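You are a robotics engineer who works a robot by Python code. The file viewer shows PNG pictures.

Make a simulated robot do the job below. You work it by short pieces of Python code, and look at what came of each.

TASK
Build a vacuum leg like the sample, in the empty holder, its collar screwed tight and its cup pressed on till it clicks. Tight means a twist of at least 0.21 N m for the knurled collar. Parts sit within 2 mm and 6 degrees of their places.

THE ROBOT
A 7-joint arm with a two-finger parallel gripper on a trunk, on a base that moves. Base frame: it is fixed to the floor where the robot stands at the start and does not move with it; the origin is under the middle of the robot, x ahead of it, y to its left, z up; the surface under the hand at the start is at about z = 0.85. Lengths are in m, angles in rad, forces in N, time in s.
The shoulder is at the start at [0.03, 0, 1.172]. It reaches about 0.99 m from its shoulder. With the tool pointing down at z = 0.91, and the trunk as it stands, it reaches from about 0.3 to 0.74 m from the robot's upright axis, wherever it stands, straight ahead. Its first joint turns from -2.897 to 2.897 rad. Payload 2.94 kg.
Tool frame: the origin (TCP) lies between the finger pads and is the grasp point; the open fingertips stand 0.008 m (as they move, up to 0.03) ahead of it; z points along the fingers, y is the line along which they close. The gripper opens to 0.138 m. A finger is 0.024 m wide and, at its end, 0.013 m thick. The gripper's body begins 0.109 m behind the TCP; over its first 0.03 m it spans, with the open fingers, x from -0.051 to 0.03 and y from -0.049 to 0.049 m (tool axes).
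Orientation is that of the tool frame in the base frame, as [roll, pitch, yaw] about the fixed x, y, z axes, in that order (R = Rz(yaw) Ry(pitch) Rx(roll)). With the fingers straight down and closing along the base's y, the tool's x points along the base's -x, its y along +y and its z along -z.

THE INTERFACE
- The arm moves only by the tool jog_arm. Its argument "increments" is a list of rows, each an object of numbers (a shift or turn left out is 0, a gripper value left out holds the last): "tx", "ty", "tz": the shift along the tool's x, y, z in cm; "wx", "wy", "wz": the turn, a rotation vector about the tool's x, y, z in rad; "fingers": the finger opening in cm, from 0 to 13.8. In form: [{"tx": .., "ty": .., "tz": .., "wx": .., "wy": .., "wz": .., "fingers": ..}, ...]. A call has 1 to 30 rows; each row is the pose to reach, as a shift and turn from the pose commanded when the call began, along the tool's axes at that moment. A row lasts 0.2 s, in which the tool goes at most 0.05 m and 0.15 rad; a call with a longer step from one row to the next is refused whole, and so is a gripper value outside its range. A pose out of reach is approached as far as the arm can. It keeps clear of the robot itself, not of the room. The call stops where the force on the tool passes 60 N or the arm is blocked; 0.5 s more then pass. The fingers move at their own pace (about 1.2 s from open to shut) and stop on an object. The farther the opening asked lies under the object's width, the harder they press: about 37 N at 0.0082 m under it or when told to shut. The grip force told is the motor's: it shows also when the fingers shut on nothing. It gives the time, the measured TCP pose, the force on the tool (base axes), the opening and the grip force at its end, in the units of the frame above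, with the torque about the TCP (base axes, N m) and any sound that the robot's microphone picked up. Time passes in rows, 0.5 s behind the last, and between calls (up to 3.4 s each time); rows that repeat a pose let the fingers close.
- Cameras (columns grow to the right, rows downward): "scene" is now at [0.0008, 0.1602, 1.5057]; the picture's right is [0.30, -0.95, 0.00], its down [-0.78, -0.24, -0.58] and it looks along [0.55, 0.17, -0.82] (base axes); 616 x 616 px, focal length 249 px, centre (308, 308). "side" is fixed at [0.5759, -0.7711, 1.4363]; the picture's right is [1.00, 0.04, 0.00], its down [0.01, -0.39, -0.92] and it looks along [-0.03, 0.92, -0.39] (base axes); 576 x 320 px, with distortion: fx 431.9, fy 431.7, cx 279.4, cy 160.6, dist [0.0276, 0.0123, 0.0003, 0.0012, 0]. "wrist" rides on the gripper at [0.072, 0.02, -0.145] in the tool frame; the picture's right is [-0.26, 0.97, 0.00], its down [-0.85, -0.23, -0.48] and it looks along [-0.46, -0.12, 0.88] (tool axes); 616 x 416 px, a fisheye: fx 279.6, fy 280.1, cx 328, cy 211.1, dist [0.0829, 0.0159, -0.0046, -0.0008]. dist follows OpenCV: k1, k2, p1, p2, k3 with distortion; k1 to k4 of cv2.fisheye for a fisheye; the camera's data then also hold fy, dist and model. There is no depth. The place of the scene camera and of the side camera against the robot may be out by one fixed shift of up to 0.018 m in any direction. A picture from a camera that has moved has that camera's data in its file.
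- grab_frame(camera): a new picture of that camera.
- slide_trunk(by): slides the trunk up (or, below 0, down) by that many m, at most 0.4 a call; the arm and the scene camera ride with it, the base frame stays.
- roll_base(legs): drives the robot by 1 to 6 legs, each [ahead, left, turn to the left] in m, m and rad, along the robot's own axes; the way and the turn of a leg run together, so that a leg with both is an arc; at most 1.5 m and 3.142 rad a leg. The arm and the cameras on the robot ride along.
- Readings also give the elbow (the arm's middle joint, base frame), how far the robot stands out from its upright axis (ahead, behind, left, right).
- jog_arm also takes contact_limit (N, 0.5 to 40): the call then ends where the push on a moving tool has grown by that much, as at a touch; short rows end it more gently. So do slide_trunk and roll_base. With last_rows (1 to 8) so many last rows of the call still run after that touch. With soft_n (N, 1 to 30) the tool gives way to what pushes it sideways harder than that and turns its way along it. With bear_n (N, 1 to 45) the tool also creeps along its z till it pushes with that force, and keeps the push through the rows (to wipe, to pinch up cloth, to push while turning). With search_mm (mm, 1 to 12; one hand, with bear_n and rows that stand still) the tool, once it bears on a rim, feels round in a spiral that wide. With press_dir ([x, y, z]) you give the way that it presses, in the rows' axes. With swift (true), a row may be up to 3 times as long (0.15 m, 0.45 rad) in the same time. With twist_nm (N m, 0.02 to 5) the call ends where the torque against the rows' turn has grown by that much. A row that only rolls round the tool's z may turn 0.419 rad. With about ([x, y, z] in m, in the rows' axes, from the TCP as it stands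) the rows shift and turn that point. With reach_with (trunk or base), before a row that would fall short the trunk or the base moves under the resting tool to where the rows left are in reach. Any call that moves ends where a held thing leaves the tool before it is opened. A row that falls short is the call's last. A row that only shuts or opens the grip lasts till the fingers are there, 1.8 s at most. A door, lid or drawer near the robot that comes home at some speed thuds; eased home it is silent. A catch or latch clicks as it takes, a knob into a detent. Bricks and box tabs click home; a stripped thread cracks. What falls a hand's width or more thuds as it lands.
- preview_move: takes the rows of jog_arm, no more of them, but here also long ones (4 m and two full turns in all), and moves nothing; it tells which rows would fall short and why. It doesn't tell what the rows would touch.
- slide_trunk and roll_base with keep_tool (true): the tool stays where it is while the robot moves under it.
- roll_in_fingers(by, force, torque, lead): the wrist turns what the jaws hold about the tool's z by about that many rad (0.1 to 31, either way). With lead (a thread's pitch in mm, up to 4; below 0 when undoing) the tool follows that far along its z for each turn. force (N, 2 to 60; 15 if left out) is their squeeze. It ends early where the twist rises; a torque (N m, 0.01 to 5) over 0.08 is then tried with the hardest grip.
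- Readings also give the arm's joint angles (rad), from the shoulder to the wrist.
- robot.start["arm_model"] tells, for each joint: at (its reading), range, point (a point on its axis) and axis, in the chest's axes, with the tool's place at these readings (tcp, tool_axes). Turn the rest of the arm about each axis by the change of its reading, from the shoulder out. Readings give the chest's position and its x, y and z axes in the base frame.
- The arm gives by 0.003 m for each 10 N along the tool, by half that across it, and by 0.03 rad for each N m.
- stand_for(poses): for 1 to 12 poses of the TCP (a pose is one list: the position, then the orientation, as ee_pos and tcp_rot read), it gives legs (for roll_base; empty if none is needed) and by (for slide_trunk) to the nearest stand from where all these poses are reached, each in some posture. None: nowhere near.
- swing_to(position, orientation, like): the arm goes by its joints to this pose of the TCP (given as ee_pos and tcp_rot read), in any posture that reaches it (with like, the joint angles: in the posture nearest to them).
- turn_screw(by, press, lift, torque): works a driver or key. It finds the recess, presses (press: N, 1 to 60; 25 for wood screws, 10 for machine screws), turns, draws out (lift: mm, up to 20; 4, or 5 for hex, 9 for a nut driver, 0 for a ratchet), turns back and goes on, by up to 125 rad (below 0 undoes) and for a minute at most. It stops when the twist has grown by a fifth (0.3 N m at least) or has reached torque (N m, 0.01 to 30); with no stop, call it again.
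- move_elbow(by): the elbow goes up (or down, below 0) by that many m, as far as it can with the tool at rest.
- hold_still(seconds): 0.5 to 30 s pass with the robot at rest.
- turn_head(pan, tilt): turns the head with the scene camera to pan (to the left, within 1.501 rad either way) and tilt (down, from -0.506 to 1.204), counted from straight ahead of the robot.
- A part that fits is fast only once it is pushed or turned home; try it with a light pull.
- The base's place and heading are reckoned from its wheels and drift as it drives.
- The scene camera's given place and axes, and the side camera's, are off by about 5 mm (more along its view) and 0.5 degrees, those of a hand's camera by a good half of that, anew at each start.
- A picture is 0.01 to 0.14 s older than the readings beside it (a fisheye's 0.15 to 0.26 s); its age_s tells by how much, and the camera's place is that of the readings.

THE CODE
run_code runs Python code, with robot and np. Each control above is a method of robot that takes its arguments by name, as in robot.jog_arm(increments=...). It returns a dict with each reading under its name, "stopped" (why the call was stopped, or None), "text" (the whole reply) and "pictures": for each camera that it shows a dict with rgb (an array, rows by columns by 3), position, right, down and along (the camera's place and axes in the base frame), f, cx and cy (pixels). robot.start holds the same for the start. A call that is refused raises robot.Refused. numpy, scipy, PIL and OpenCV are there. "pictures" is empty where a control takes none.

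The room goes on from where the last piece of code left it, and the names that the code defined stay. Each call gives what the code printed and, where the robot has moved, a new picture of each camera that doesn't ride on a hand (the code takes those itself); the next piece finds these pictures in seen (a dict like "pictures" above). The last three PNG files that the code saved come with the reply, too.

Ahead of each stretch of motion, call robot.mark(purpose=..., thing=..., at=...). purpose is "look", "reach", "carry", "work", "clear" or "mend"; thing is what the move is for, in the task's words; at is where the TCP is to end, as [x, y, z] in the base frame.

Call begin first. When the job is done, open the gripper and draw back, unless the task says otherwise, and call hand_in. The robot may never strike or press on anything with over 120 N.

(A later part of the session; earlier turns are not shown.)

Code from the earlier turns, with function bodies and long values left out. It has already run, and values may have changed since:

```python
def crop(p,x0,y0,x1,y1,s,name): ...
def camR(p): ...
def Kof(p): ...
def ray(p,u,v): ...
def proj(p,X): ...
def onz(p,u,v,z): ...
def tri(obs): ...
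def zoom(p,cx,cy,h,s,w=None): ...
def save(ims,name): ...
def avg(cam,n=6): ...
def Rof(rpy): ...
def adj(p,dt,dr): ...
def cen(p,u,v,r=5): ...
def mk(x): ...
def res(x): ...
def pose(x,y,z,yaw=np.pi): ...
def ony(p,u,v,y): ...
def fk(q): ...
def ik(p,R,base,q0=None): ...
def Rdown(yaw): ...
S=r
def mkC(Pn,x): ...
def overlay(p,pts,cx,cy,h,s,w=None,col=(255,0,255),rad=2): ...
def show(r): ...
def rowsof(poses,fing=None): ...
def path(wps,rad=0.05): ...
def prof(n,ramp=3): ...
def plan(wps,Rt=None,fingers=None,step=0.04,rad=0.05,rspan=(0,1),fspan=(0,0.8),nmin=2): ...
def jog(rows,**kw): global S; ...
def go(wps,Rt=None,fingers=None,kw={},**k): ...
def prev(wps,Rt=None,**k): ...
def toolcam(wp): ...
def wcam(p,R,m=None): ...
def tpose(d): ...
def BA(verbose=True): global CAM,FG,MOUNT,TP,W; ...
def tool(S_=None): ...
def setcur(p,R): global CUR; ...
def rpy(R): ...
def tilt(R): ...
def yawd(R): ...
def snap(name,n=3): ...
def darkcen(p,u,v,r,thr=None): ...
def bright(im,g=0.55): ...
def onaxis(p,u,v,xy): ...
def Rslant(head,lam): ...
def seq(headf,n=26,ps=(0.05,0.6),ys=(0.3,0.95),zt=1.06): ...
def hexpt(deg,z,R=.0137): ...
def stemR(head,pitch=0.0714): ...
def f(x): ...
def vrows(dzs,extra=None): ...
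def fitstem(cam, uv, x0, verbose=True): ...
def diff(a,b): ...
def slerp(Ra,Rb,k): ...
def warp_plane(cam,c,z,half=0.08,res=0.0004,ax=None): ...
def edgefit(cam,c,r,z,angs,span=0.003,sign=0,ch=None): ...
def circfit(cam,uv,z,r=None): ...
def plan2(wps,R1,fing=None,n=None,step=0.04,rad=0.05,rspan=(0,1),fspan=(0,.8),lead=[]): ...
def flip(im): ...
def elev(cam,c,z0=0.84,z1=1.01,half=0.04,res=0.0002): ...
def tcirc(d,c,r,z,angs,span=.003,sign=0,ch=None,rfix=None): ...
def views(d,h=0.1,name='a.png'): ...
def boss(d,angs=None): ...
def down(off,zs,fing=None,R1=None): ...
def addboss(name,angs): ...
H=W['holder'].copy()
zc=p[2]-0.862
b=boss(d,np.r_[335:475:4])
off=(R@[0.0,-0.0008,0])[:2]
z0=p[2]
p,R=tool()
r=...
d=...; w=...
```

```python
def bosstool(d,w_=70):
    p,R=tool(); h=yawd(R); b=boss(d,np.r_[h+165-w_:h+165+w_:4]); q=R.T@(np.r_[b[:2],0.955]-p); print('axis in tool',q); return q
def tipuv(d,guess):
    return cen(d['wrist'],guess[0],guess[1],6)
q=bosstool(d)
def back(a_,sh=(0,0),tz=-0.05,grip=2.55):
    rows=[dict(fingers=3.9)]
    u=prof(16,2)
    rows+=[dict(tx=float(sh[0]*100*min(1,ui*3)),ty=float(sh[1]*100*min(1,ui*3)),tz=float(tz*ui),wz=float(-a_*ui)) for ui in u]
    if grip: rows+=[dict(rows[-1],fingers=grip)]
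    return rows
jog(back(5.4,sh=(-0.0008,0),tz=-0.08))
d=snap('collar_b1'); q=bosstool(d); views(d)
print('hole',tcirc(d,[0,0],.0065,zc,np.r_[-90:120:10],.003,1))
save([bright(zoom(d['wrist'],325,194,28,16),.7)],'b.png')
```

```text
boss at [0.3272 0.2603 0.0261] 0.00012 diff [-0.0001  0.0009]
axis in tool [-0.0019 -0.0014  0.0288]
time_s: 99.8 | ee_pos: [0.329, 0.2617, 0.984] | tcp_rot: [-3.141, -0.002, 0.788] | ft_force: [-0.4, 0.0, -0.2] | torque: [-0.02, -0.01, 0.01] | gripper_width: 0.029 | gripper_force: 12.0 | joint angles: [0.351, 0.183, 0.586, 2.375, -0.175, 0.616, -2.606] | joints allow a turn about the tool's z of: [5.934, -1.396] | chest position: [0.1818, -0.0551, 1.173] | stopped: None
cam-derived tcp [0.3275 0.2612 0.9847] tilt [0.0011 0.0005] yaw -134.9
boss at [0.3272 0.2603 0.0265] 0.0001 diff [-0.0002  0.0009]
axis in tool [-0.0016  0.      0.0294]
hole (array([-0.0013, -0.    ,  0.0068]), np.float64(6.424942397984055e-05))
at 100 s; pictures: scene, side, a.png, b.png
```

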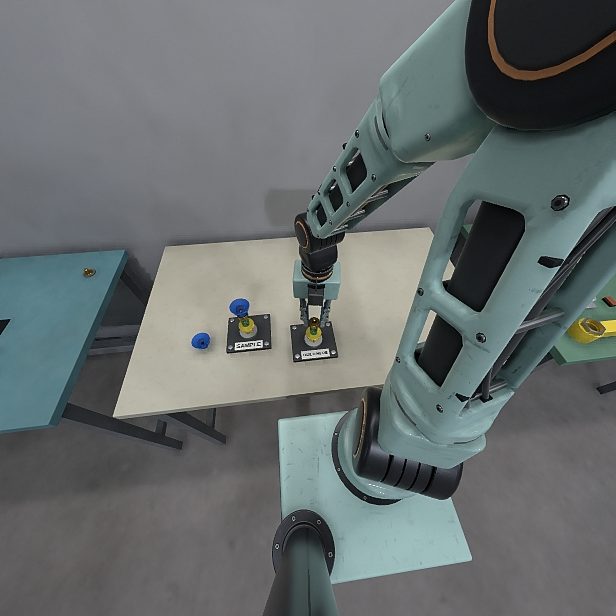

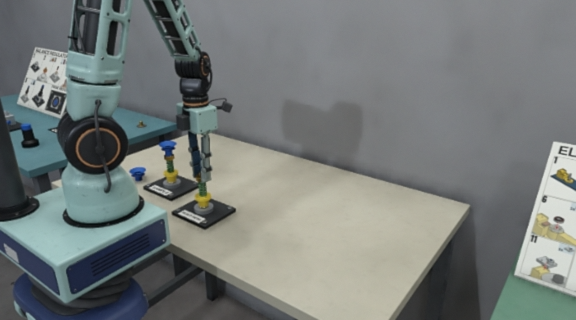

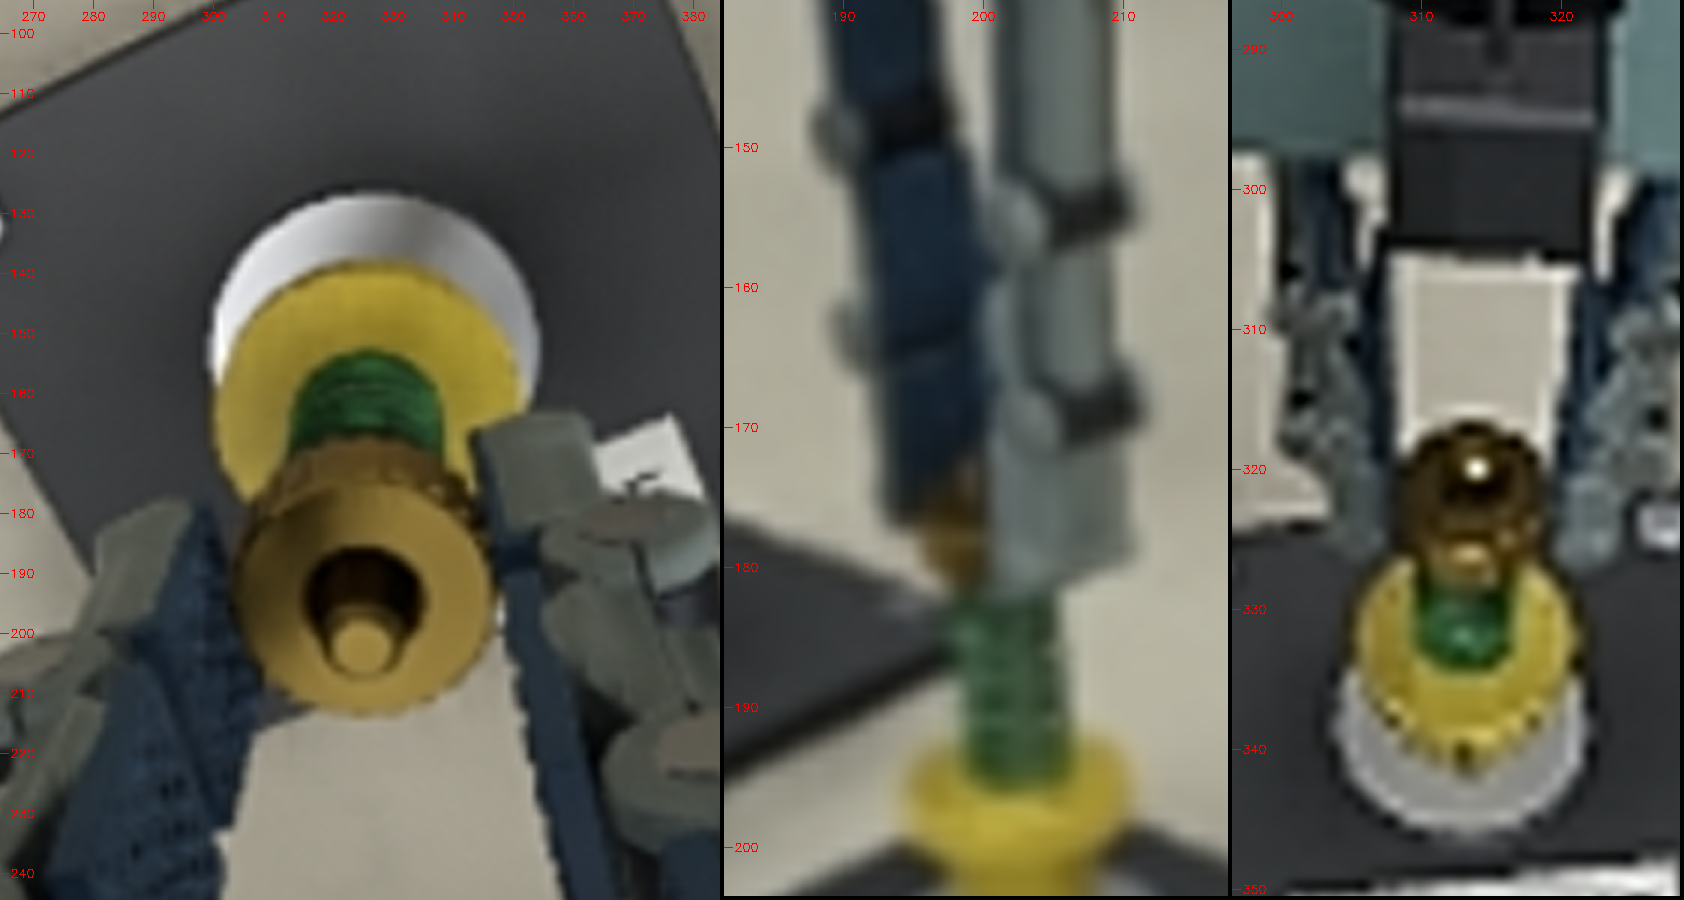

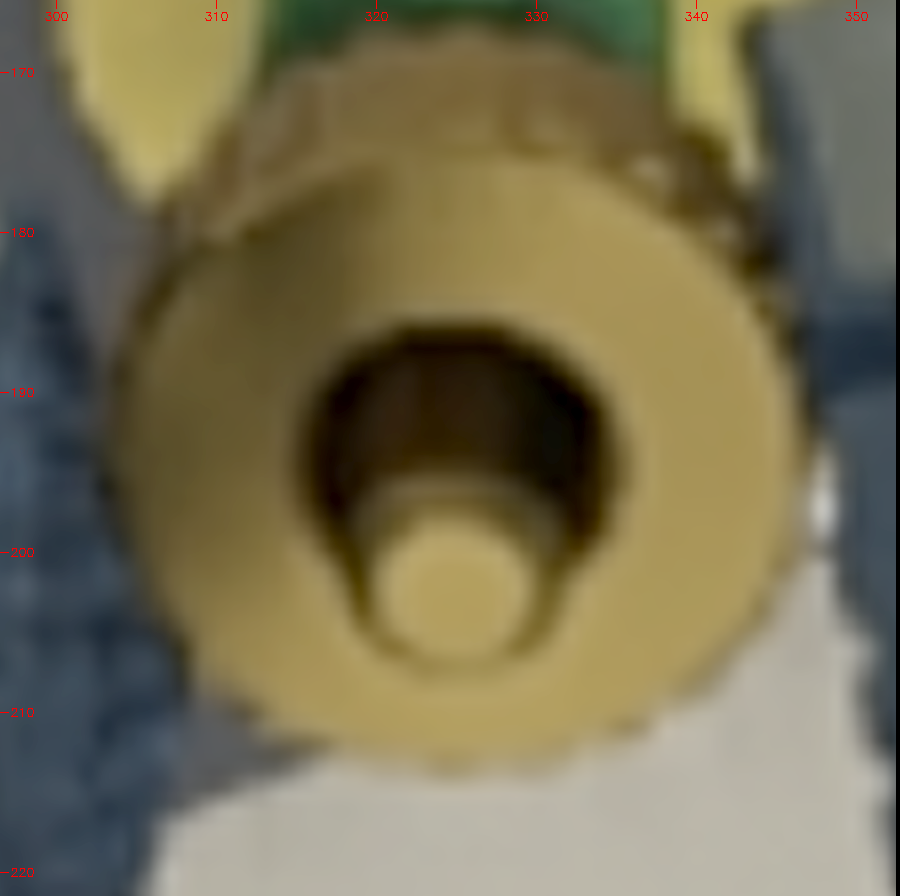

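```python
def stroke(name,ax=-0.001,a_=5.4,n=20,tw=0.15):
    r=jog([dict(wz=float(x)) for x in a_*prof(n)],bear_n=3,twist_nm=tw,about=[ax,0,0])
    d=snap(name); bosstool(d); views(d); save([bright(zoom(d['wrist'],325,194,28,16),.7)],'b.png'); return d
d=stroke('collar_s2')
```

```text
time_s: 104.2 | ee_pos: [0.3281, 0.2618, 0.9838] | tcp_rot: [-3.14, 0.0, 1.664] | ft_force: [0.4, -0.1, 3.3] | torque: [-0.01, 0.01, 0.05] | gripper_width: 0.029 | gripper_force: 12.3 | joint angles: [-0.379, 0.162, -0.187, 2.374, 0.056, 0.609, 2.58] | joints allow a turn about the tool's z of: [0.524, -6.283] | chest position: [0.1818, -0.0552, 1.173] | stopped: None
cam-derived tcp [0.3287 0.2622 0.9825] tilt [-0.0003 -0.0012] yaw -84.69
boss at [0.3284 0.2607 0.0264] 7e-05 diff [0.001  0.0013]
axis in tool [-0.0012 -0.0001  0.0281]
at 104 s; pictures: scene, side, a.png, b.png
```

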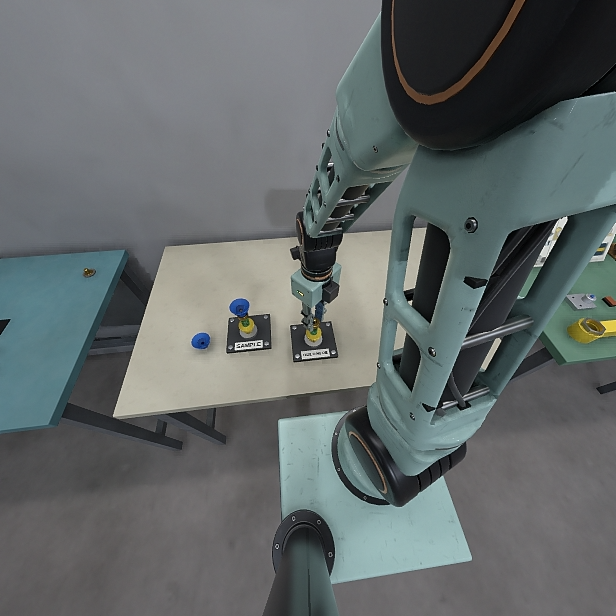

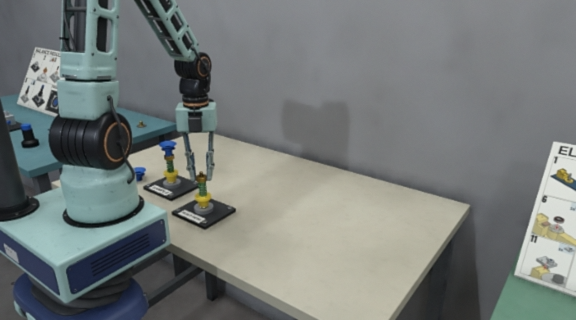

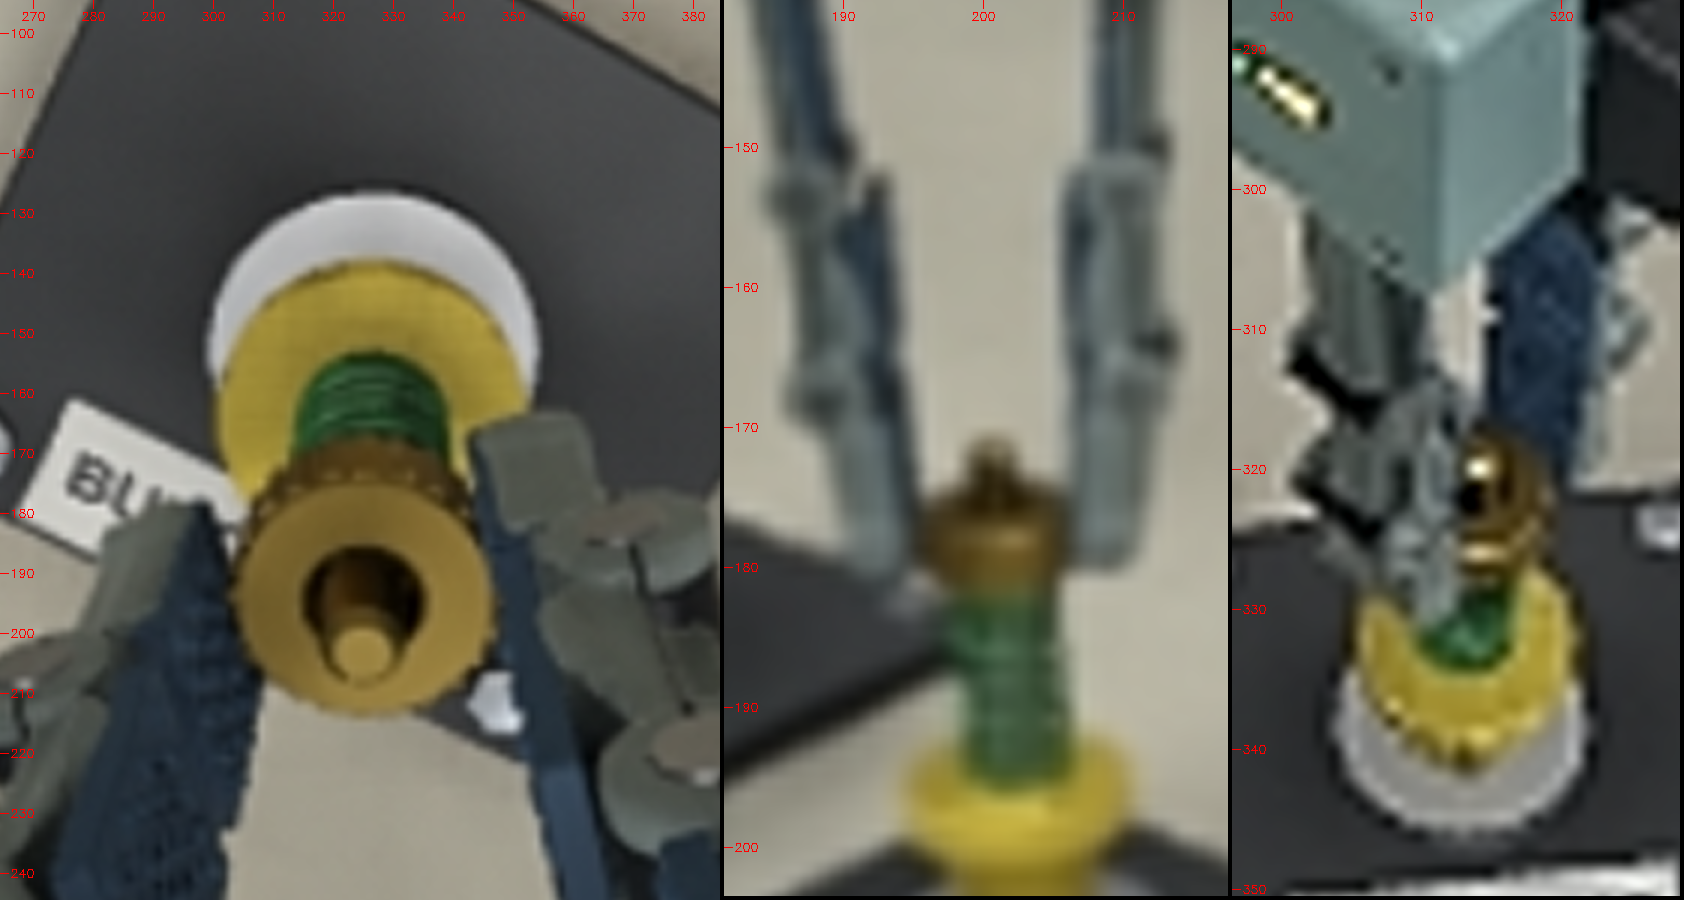

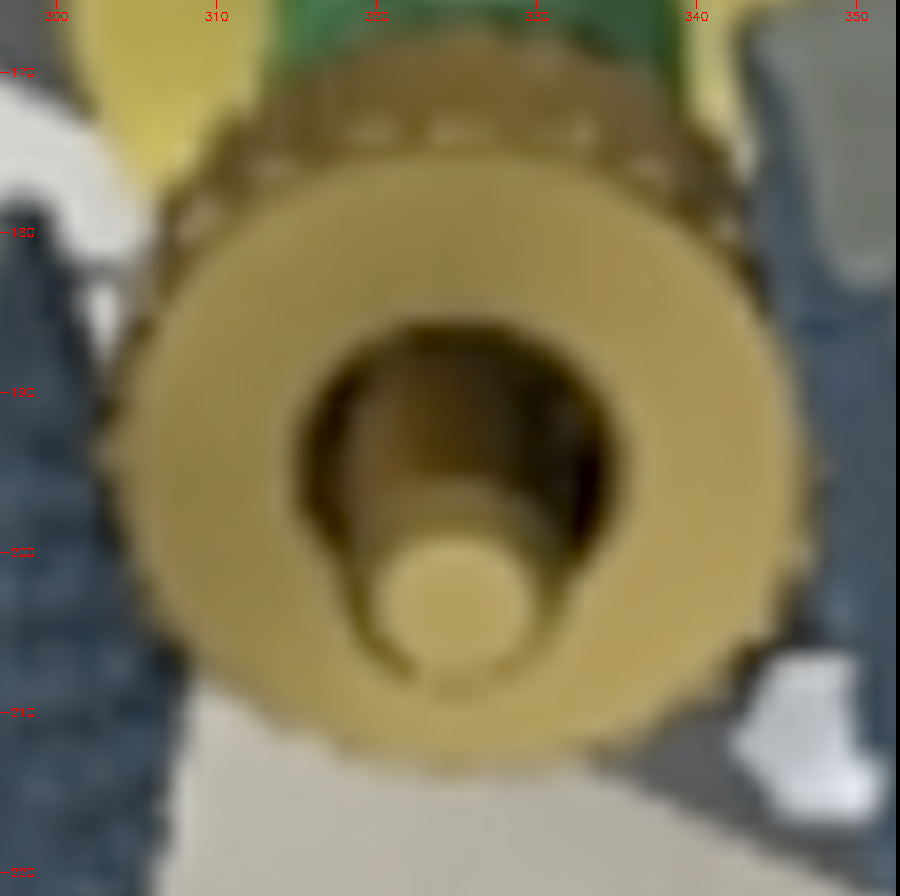

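```python
jog(back(5.4,sh=(-0.0009,0),tz=-0.06))
d=snap('collar_b2'); q=bosstool(d); hx=tcirc(d,[0,0],.0065,zc,np.r_[-90:120:10],.003,1)[0]; print('hole',hx)
if abs(q[:2]).max()<.002 and 0.027<S['gripper_width']<0.032:
    d=stroke('collar_s3',ax=float(np.clip(hx[0]+.0003,-.0015,.0015)))
```

```text
time_s: 108.9 | ee_pos: [0.3284, 0.2597, 0.9823] | tcp_rot: [3.139, -0.001, 0.787] | ft_force: [0.4, 0.7, -0.3] | torque: [0.01, 0.01, -0.02] | gripper_width: 0.0299 | gripper_force: 14.5 | joint angles: [0.318, 0.187, 0.555, 2.375, -0.169, 0.614, -2.608] | joints allow a turn about the tool's z of: [5.934, -1.396] | chest position: [0.1819, -0.0551, 1.173] | stopped: None
cam-derived tcp [0.3262 0.2609 0.9823] tilt [ 0.0005 -0.0019] yaw -134.88
boss at [0.3276 0.2598 0.0263] 9e-05 diff [0.0003 0.0004]
axis in tool [-0.0001  0.0005  0.0273]
hole [-0.0005 -0.0001  0.0067]
time_s: 113.3 | ee_pos: [0.3269, 0.2604, 0.9809] | tcp_rot: [3.141, -0.001, 1.669] | ft_force: [-0.5, 0.6, 2.8] | torque: [-0.01, -0.02, 0.03] | gripper_width: 0.0299 | gripper_force: 14.1 | joint angles: [-0.415, 0.166, -0.225, 2.381, 0.066, 0.6, 2.566] | joints allow a turn about the tool's z of: [0.524, -6.283] | chest position: [0.1818, -0.0553, 1.173] | stopped: None
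cam-derived tcp [0.3273 0.261  0.9817] tilt [0.0015 0.0008] yaw -84.34
boss at [0.3271 0.2606 0.0262] 6e-05 diff [-0.0002  0.0012]
axis in tool [-0.0001 -0.      0.0263]
at 113 s; pictures: scene, side, a.png, b.png
```

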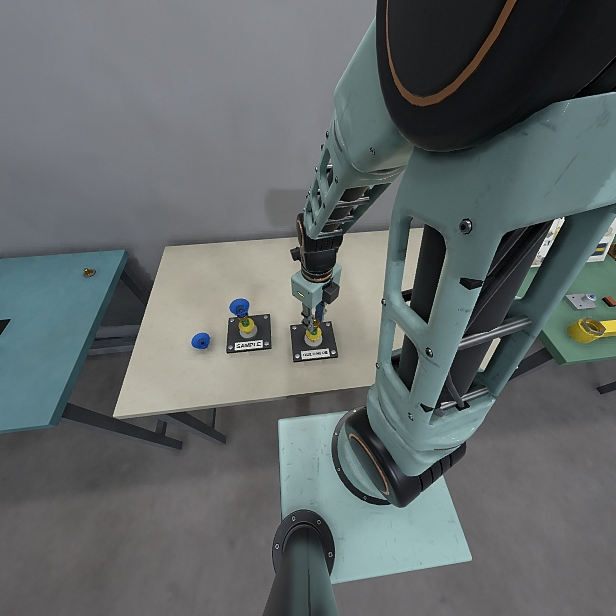

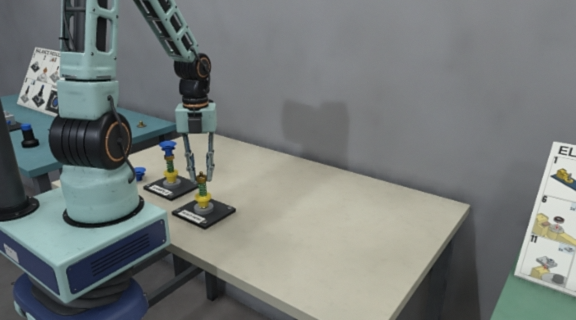

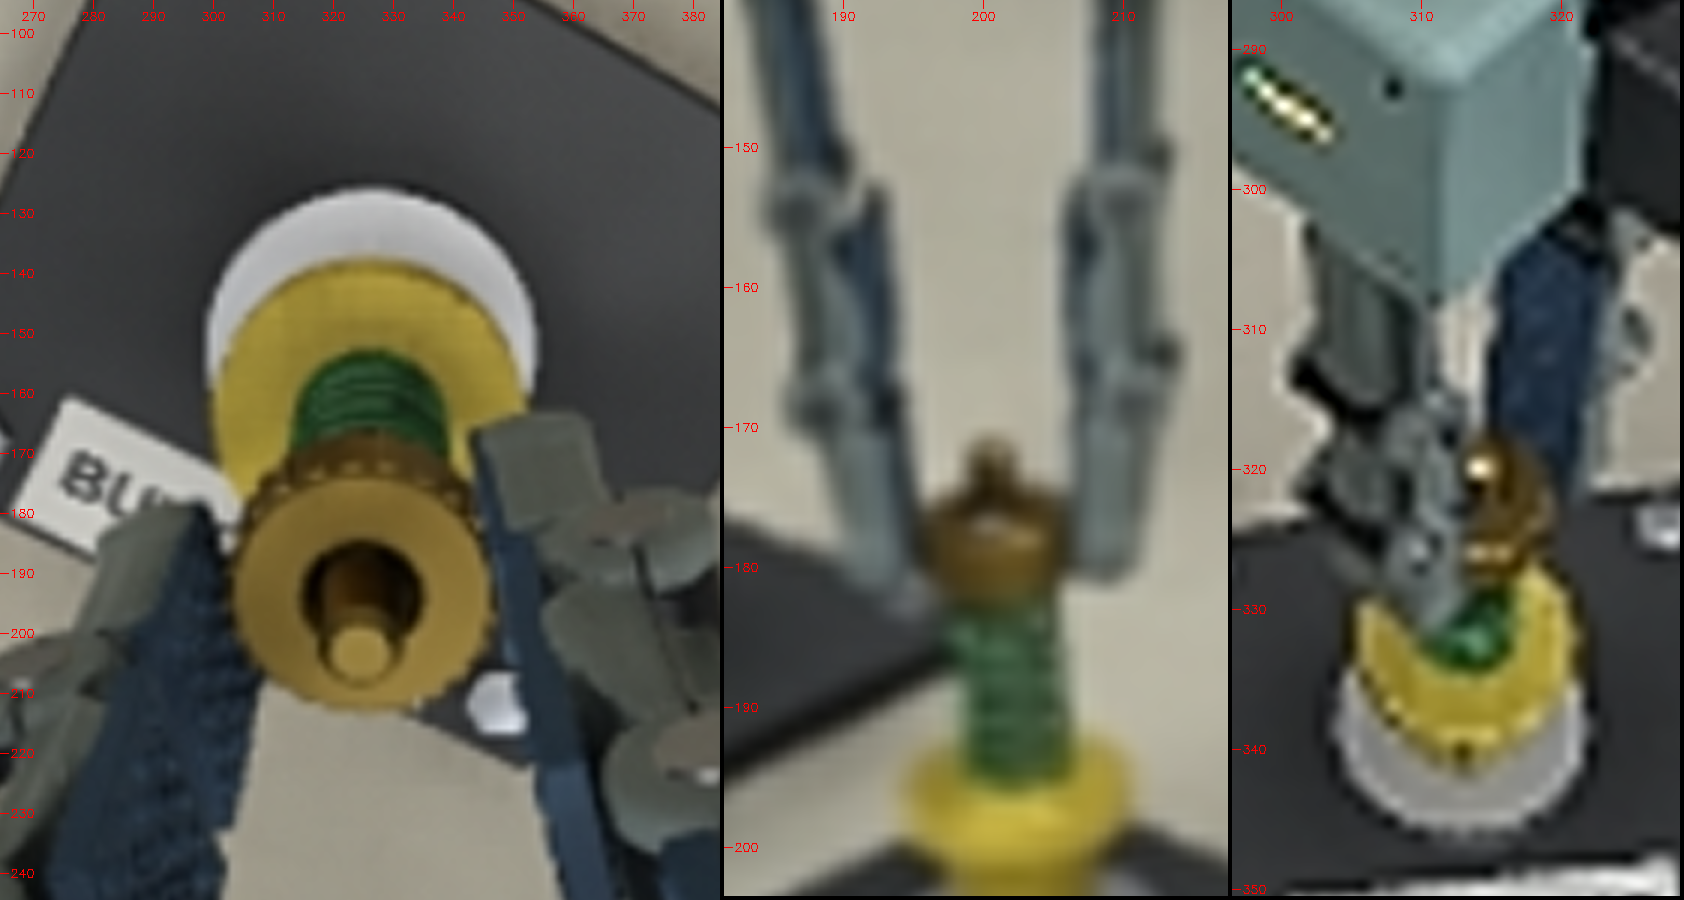

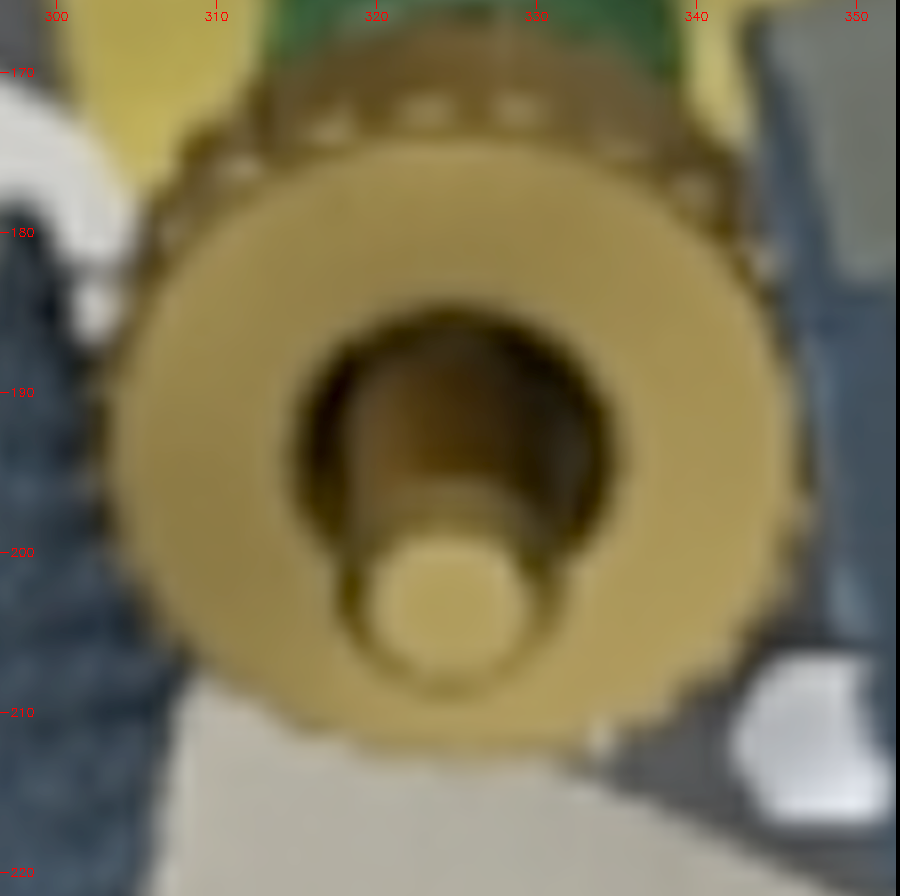

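```python
jog(back(5.4,sh=(0,0),tz=-0.05,grip=2.68))
d=snap('collar_b3'); q=bosstool(d); hx=tcirc(d,[0,0],.0065,zc,np.r_[-90:120:10],.003,1)[0]; print('hole',hx)
if abs(q[:2]).max()<.002 and 0.027<S['gripper_width']<0.032:
    d=stroke('collar_s4',ax=0.0,n=28,tw=0.12)
```

```text
time_s: 117.8 | ee_pos: [0.3266, 0.26, 0.9807] | tcp_rot: [3.14, 0.001, 0.782] | ft_force: [0.1, 0.4, 0.0] | torque: [-0.01, -0.03, -0.02] | gripper_width: 0.0299 | gripper_force: 11.1 | joint angles: [0.3, 0.187, 0.538, 2.379, -0.169, 0.611, -2.602] | joints allow a turn about the tool's z of: [5.934, -1.396] | chest position: [0.1818, -0.0551, 1.173] | stopped: None
cam-derived tcp [0.3265 0.2599 0.981 ] tilt [-0.0005 -0.0043] yaw -135.21
boss at [0.3269 0.2605 0.0263] 0.00011 diff [-0.0004  0.001 ]
axis in tool [ 0.0007 -0.0001  0.0258]
hole [-0.0001 -0.0002  0.0067]
time_s: 123.7 | ee_pos: [0.3277, 0.2592, 0.9792] | tcp_rot: [3.139, -0.001, 1.667] | ft_force: [0.6, -0.4, 3.1] | torque: [-0.01, -0.04, 0.04] | gripper_width: 0.0299 | gripper_force: 11.1 | joint angles: [-0.442, 0.169, -0.255, 2.382, 0.079, 0.597, 2.555] | joints allow a turn about the tool's z of: [0.524, -6.283] | chest position: [0.1818, -0.0553, 1.173] | stopped: None
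cam-derived tcp [0.3272 0.2601 0.9797] tilt [0.0009 0.0019] yaw -84.48
boss at [0.3276 0.2605 0.0261] 0.00012 diff [0.0003 0.001 ]
axis in tool [0.0008 0.0002 0.0245]
at 124 s; pictures: scene, side, a.png, b.png
```

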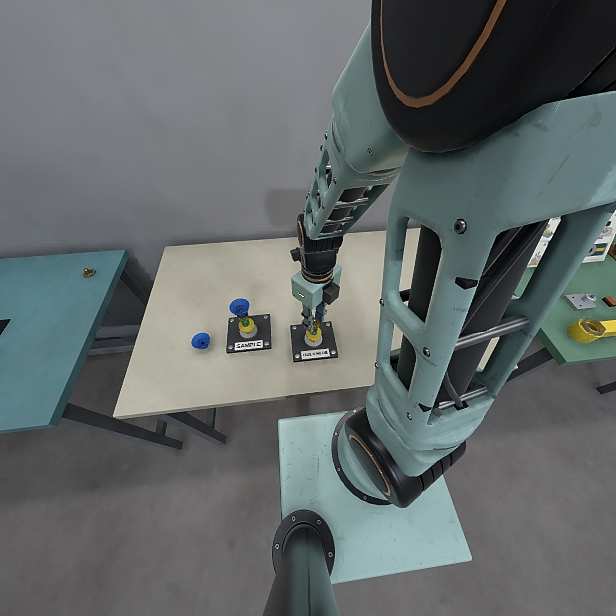

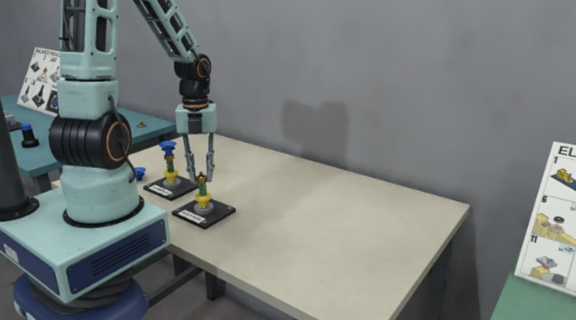

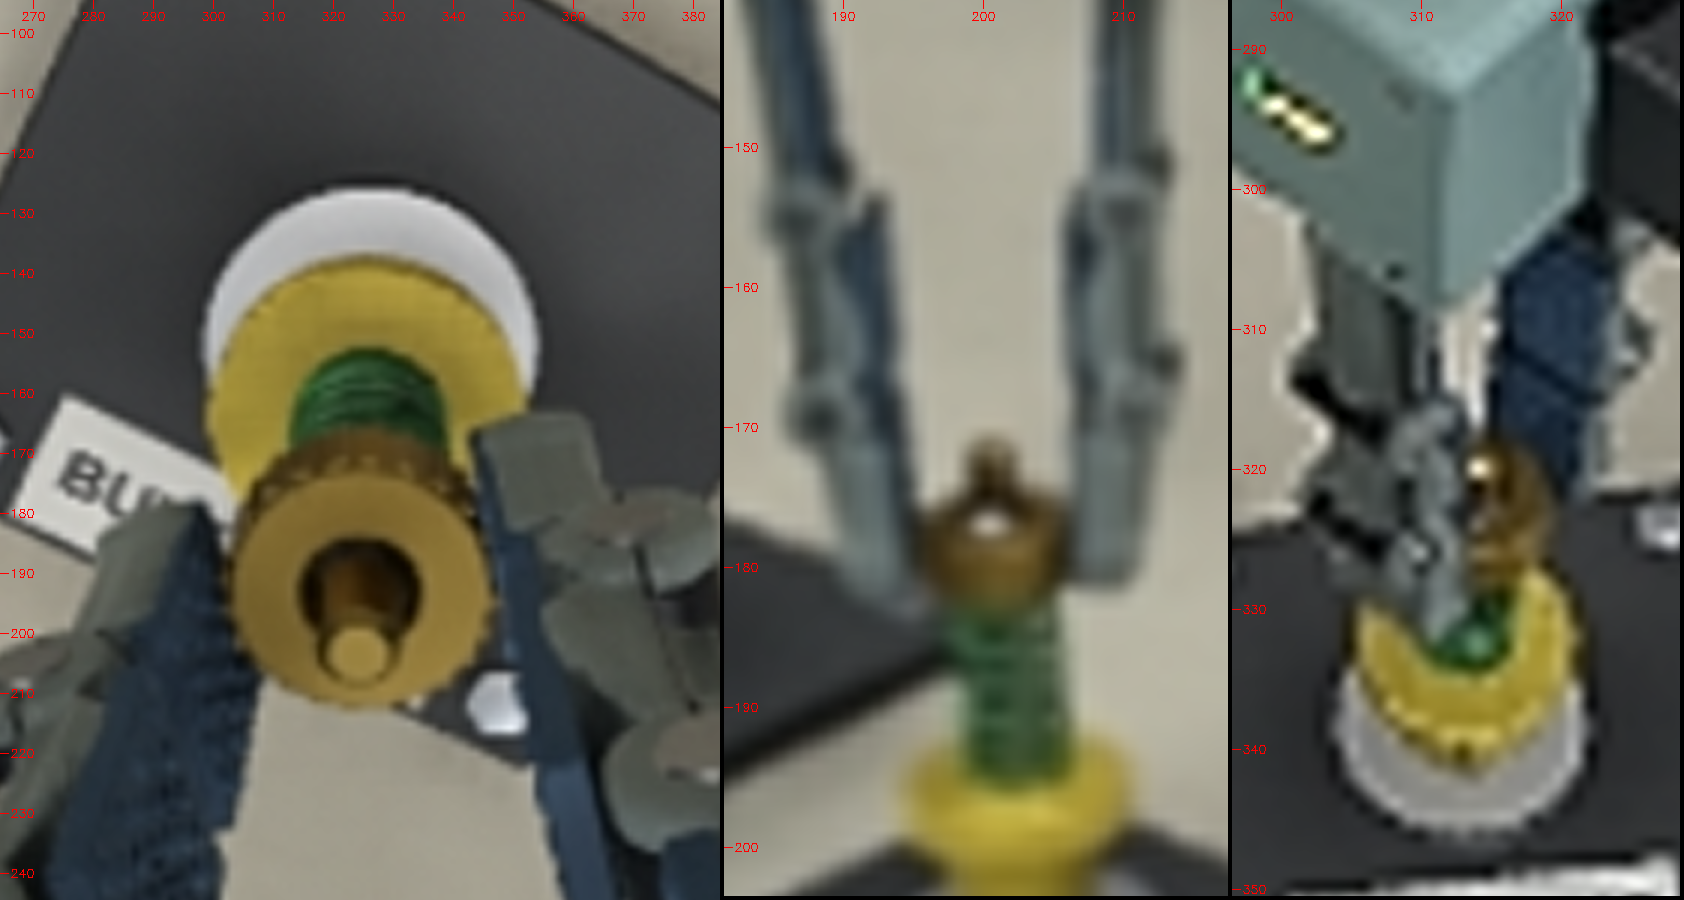

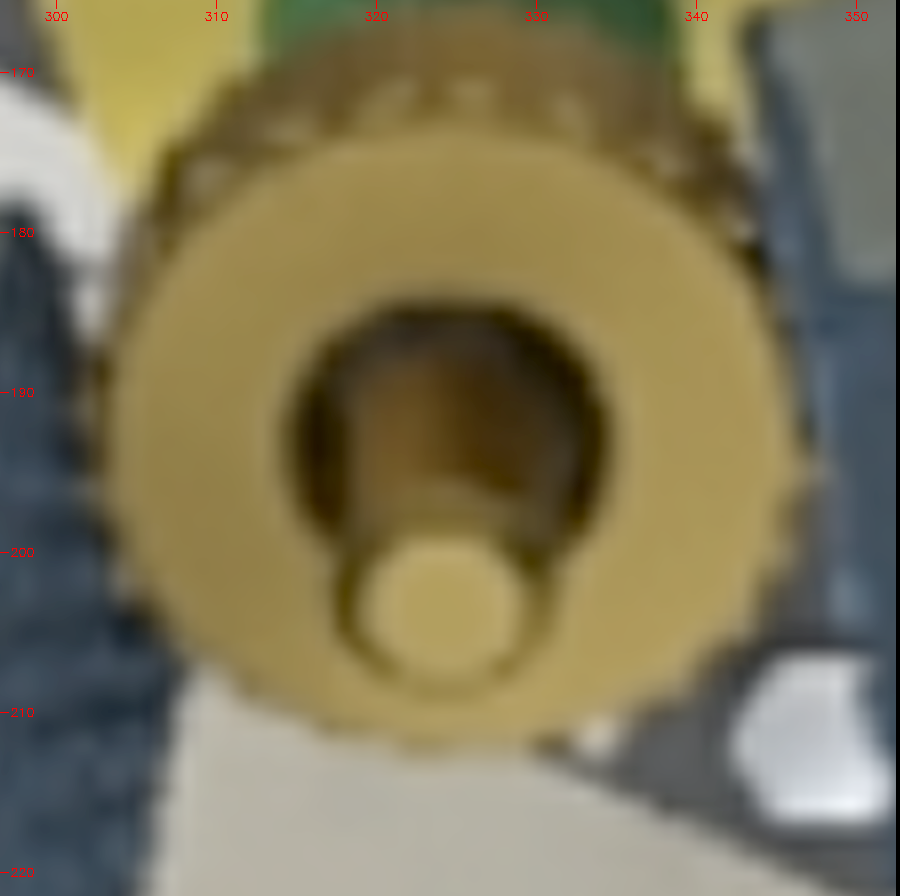

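```python
jog(back(5.4,sh=(0.0003,0),tz=-0.02,grip=2.68))
d=snap('collar_b4'); q=bosstool(d); hx=tcirc(d,[0,0],.0065,zc,np.r_[-90:120:10],.003,1)[0]; print('hole',hx)
if abs(q[:2]).max()<.002 and 0.027<S['gripper_width']<0.032:
    d=stroke('collar_s5',ax=0.0,n=30,tw=0.12)
```

```text
time_s: 128.2 | ee_pos: [0.3279, 0.2592, 0.9794] | tcp_rot: [-3.141, 0.001, 0.79] | ft_force: [0.9, -0.4, -0.6] | torque: [-0.01, 0.03, 0.06] | gripper_width: 0.0294 | gripper_force: 8.4 | joint angles: [0.3, 0.194, 0.536, 2.381, -0.173, 0.602, -2.606] | joints allow a turn about the tool's z of: [5.934, -1.396] | chest position: [0.1819, -0.0551, 1.173] | stopped: None
cam-derived tcp [0.327  0.2604 0.9786] tilt [ 0.0016 -0.0013] yaw -134.79
boss at [0.3278 0.2595 0.0264] 7e-05 diff [0.0005 0.0001]
axis in tool [0.0001 0.0004 0.024 ]
hole [-0.001  -0.0001  0.0068]
time_s: 132.9 | ee_pos: [0.3276, 0.2606, 0.9759] | tcp_rot: [-3.14, 0.003, -2.887] | ft_force: [-0.1, 0.1, -0.9] | torque: [-0.03, 0.02, 0.0] | gripper_width: 0.0299 | gripper_force: 10.7 | joint angles: [-0.229, 0.171, -0.026, 2.382, 0.005, 0.586, 0.899] | joints allow a turn about the tool's z of: [2.269, -5.061] | chest position: [0.1818, -0.0551, 1.1729] | stopped in row 21: the torque grew by the amount asked; the commanded pose is now the measured one | stopped: stopped in row 21: the torque grew by the amount asked; the commanded pose is now the measured one
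cam-derived tcp [0.3272 0.2599 0.9778] tilt [0.0023 0.0021] yaw 14.5
boss at [0.3276 0.2603 0.0264] 0.00013 diff [0.0002 0.0008]
axis in tool [-0.0001 -0.      0.0218]
at 133 s; pictures: scene, side, a.png, b.png
```

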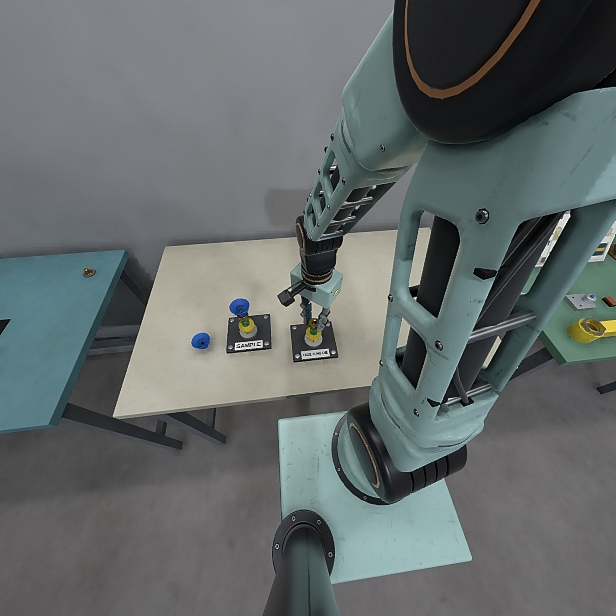

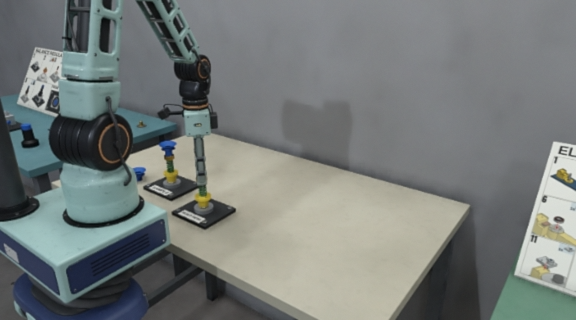

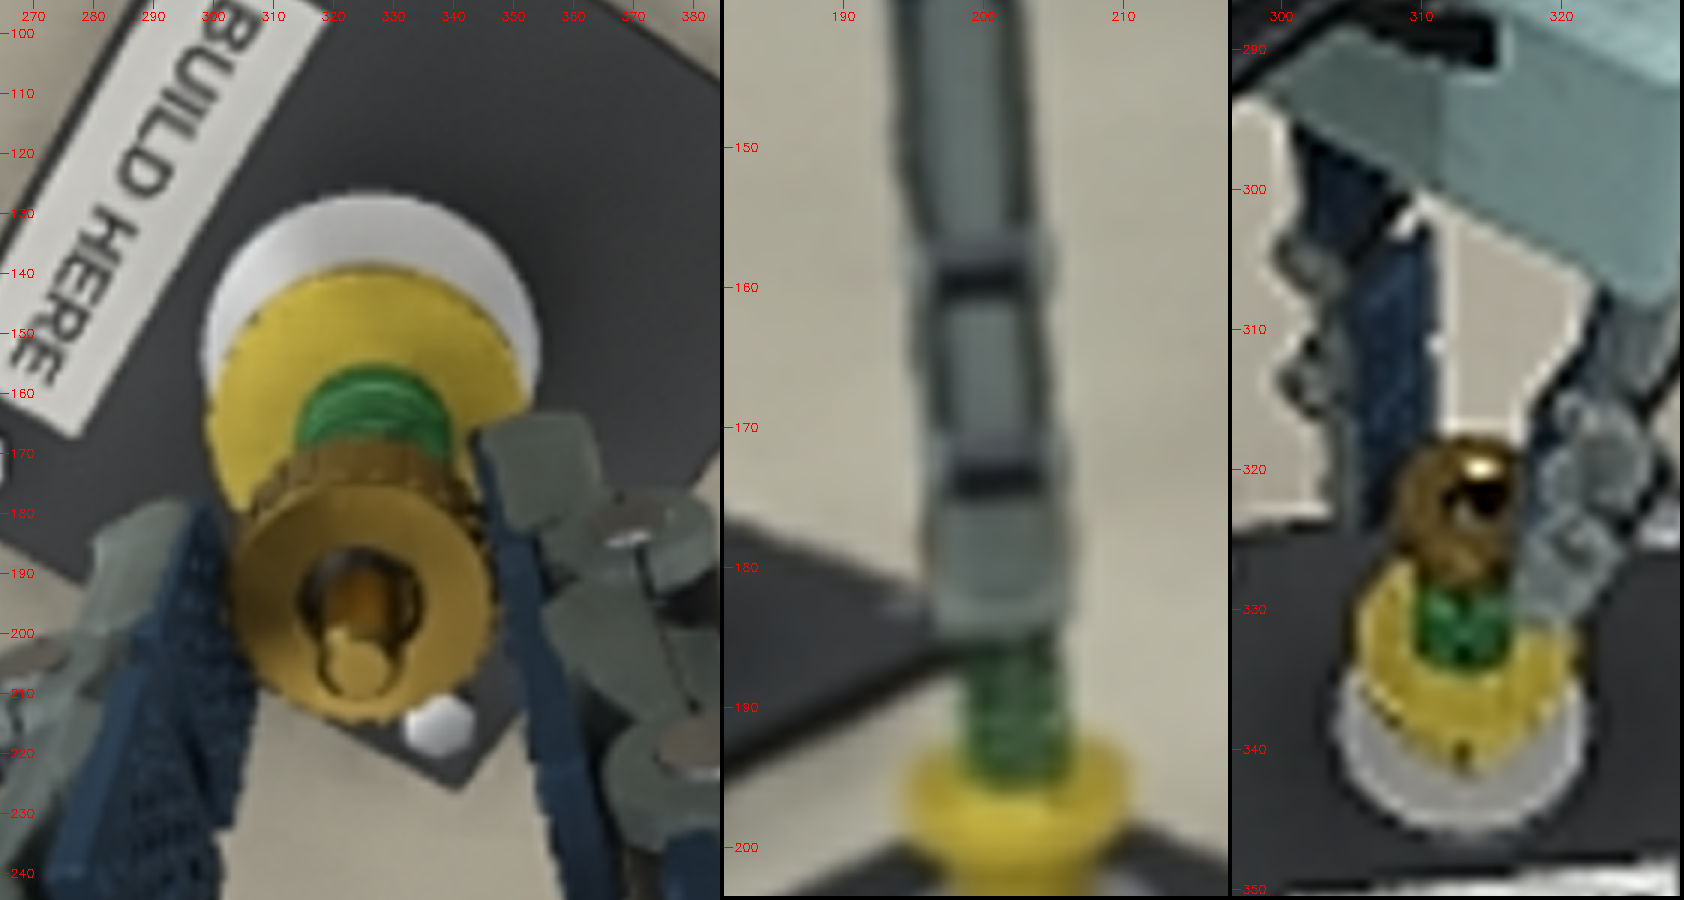

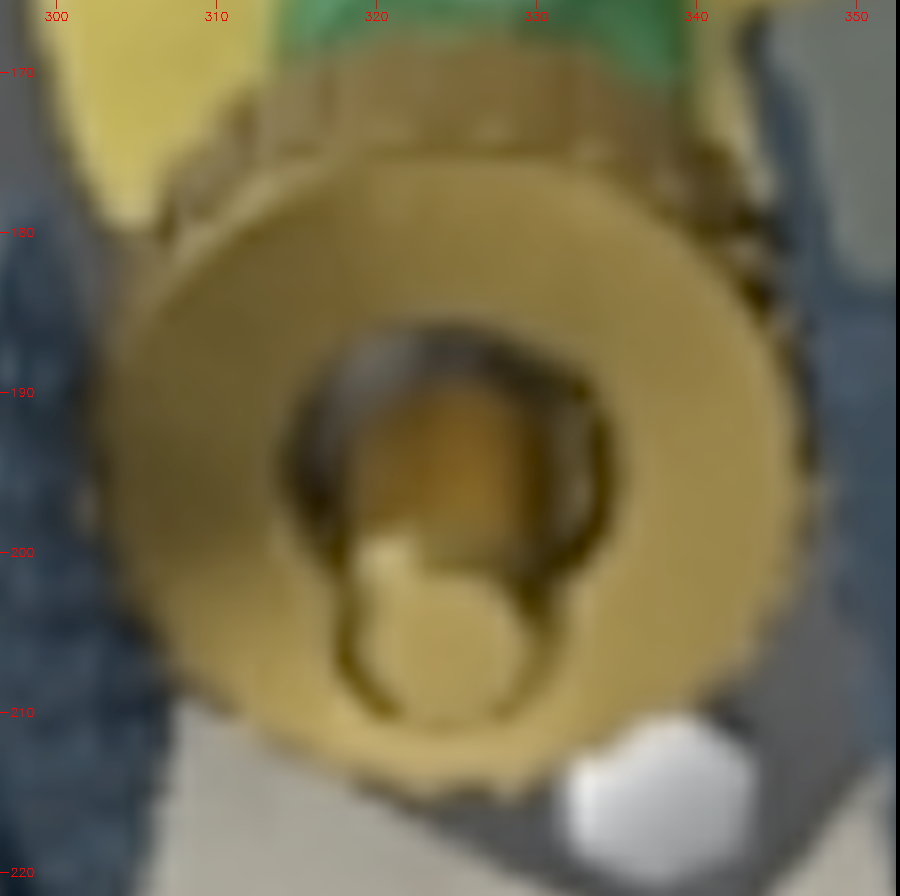

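```python
robot.mark(purpose='work',thing='knurled collar: tighten it',at=[0.3275,0.2602,0.977])
rows=[dict(fingers=2.36)]+[dict(wz=0.015*i) for i in range(1,15)]
jog(rows,twist_nm=0.31)
d=snap('collar_t1'); views(d); save([bright(zoom(d['wrist'],325,194,28,16),.7)],'b.png')
```

```text
time_s: 137.9 | ee_pos: [0.3277, 0.2607, 0.9759] | tcp_rot: [-3.14, 0.0, -3.093] | ft_force: [-2.2, 0.9, 0.1] | torque: [0.06, 0.06, 0.15] | gripper_width: 0.0299 | gripper_force: 21.2 | joint angles: [-0.255, 0.169, -0.056, 2.384, 0.017, 0.588, 1.091] | joints allow a turn about the tool's z of: [2.967, -5.236] | chest position: [0.1818, -0.0546, 1.1729] | stopped: None
cam-derived tcp [0.3291 0.2597 0.9772] tilt [0.0027 0.0043] yaw 2.78
at 138 s; pictures: scene, side, a.png, b.png
```

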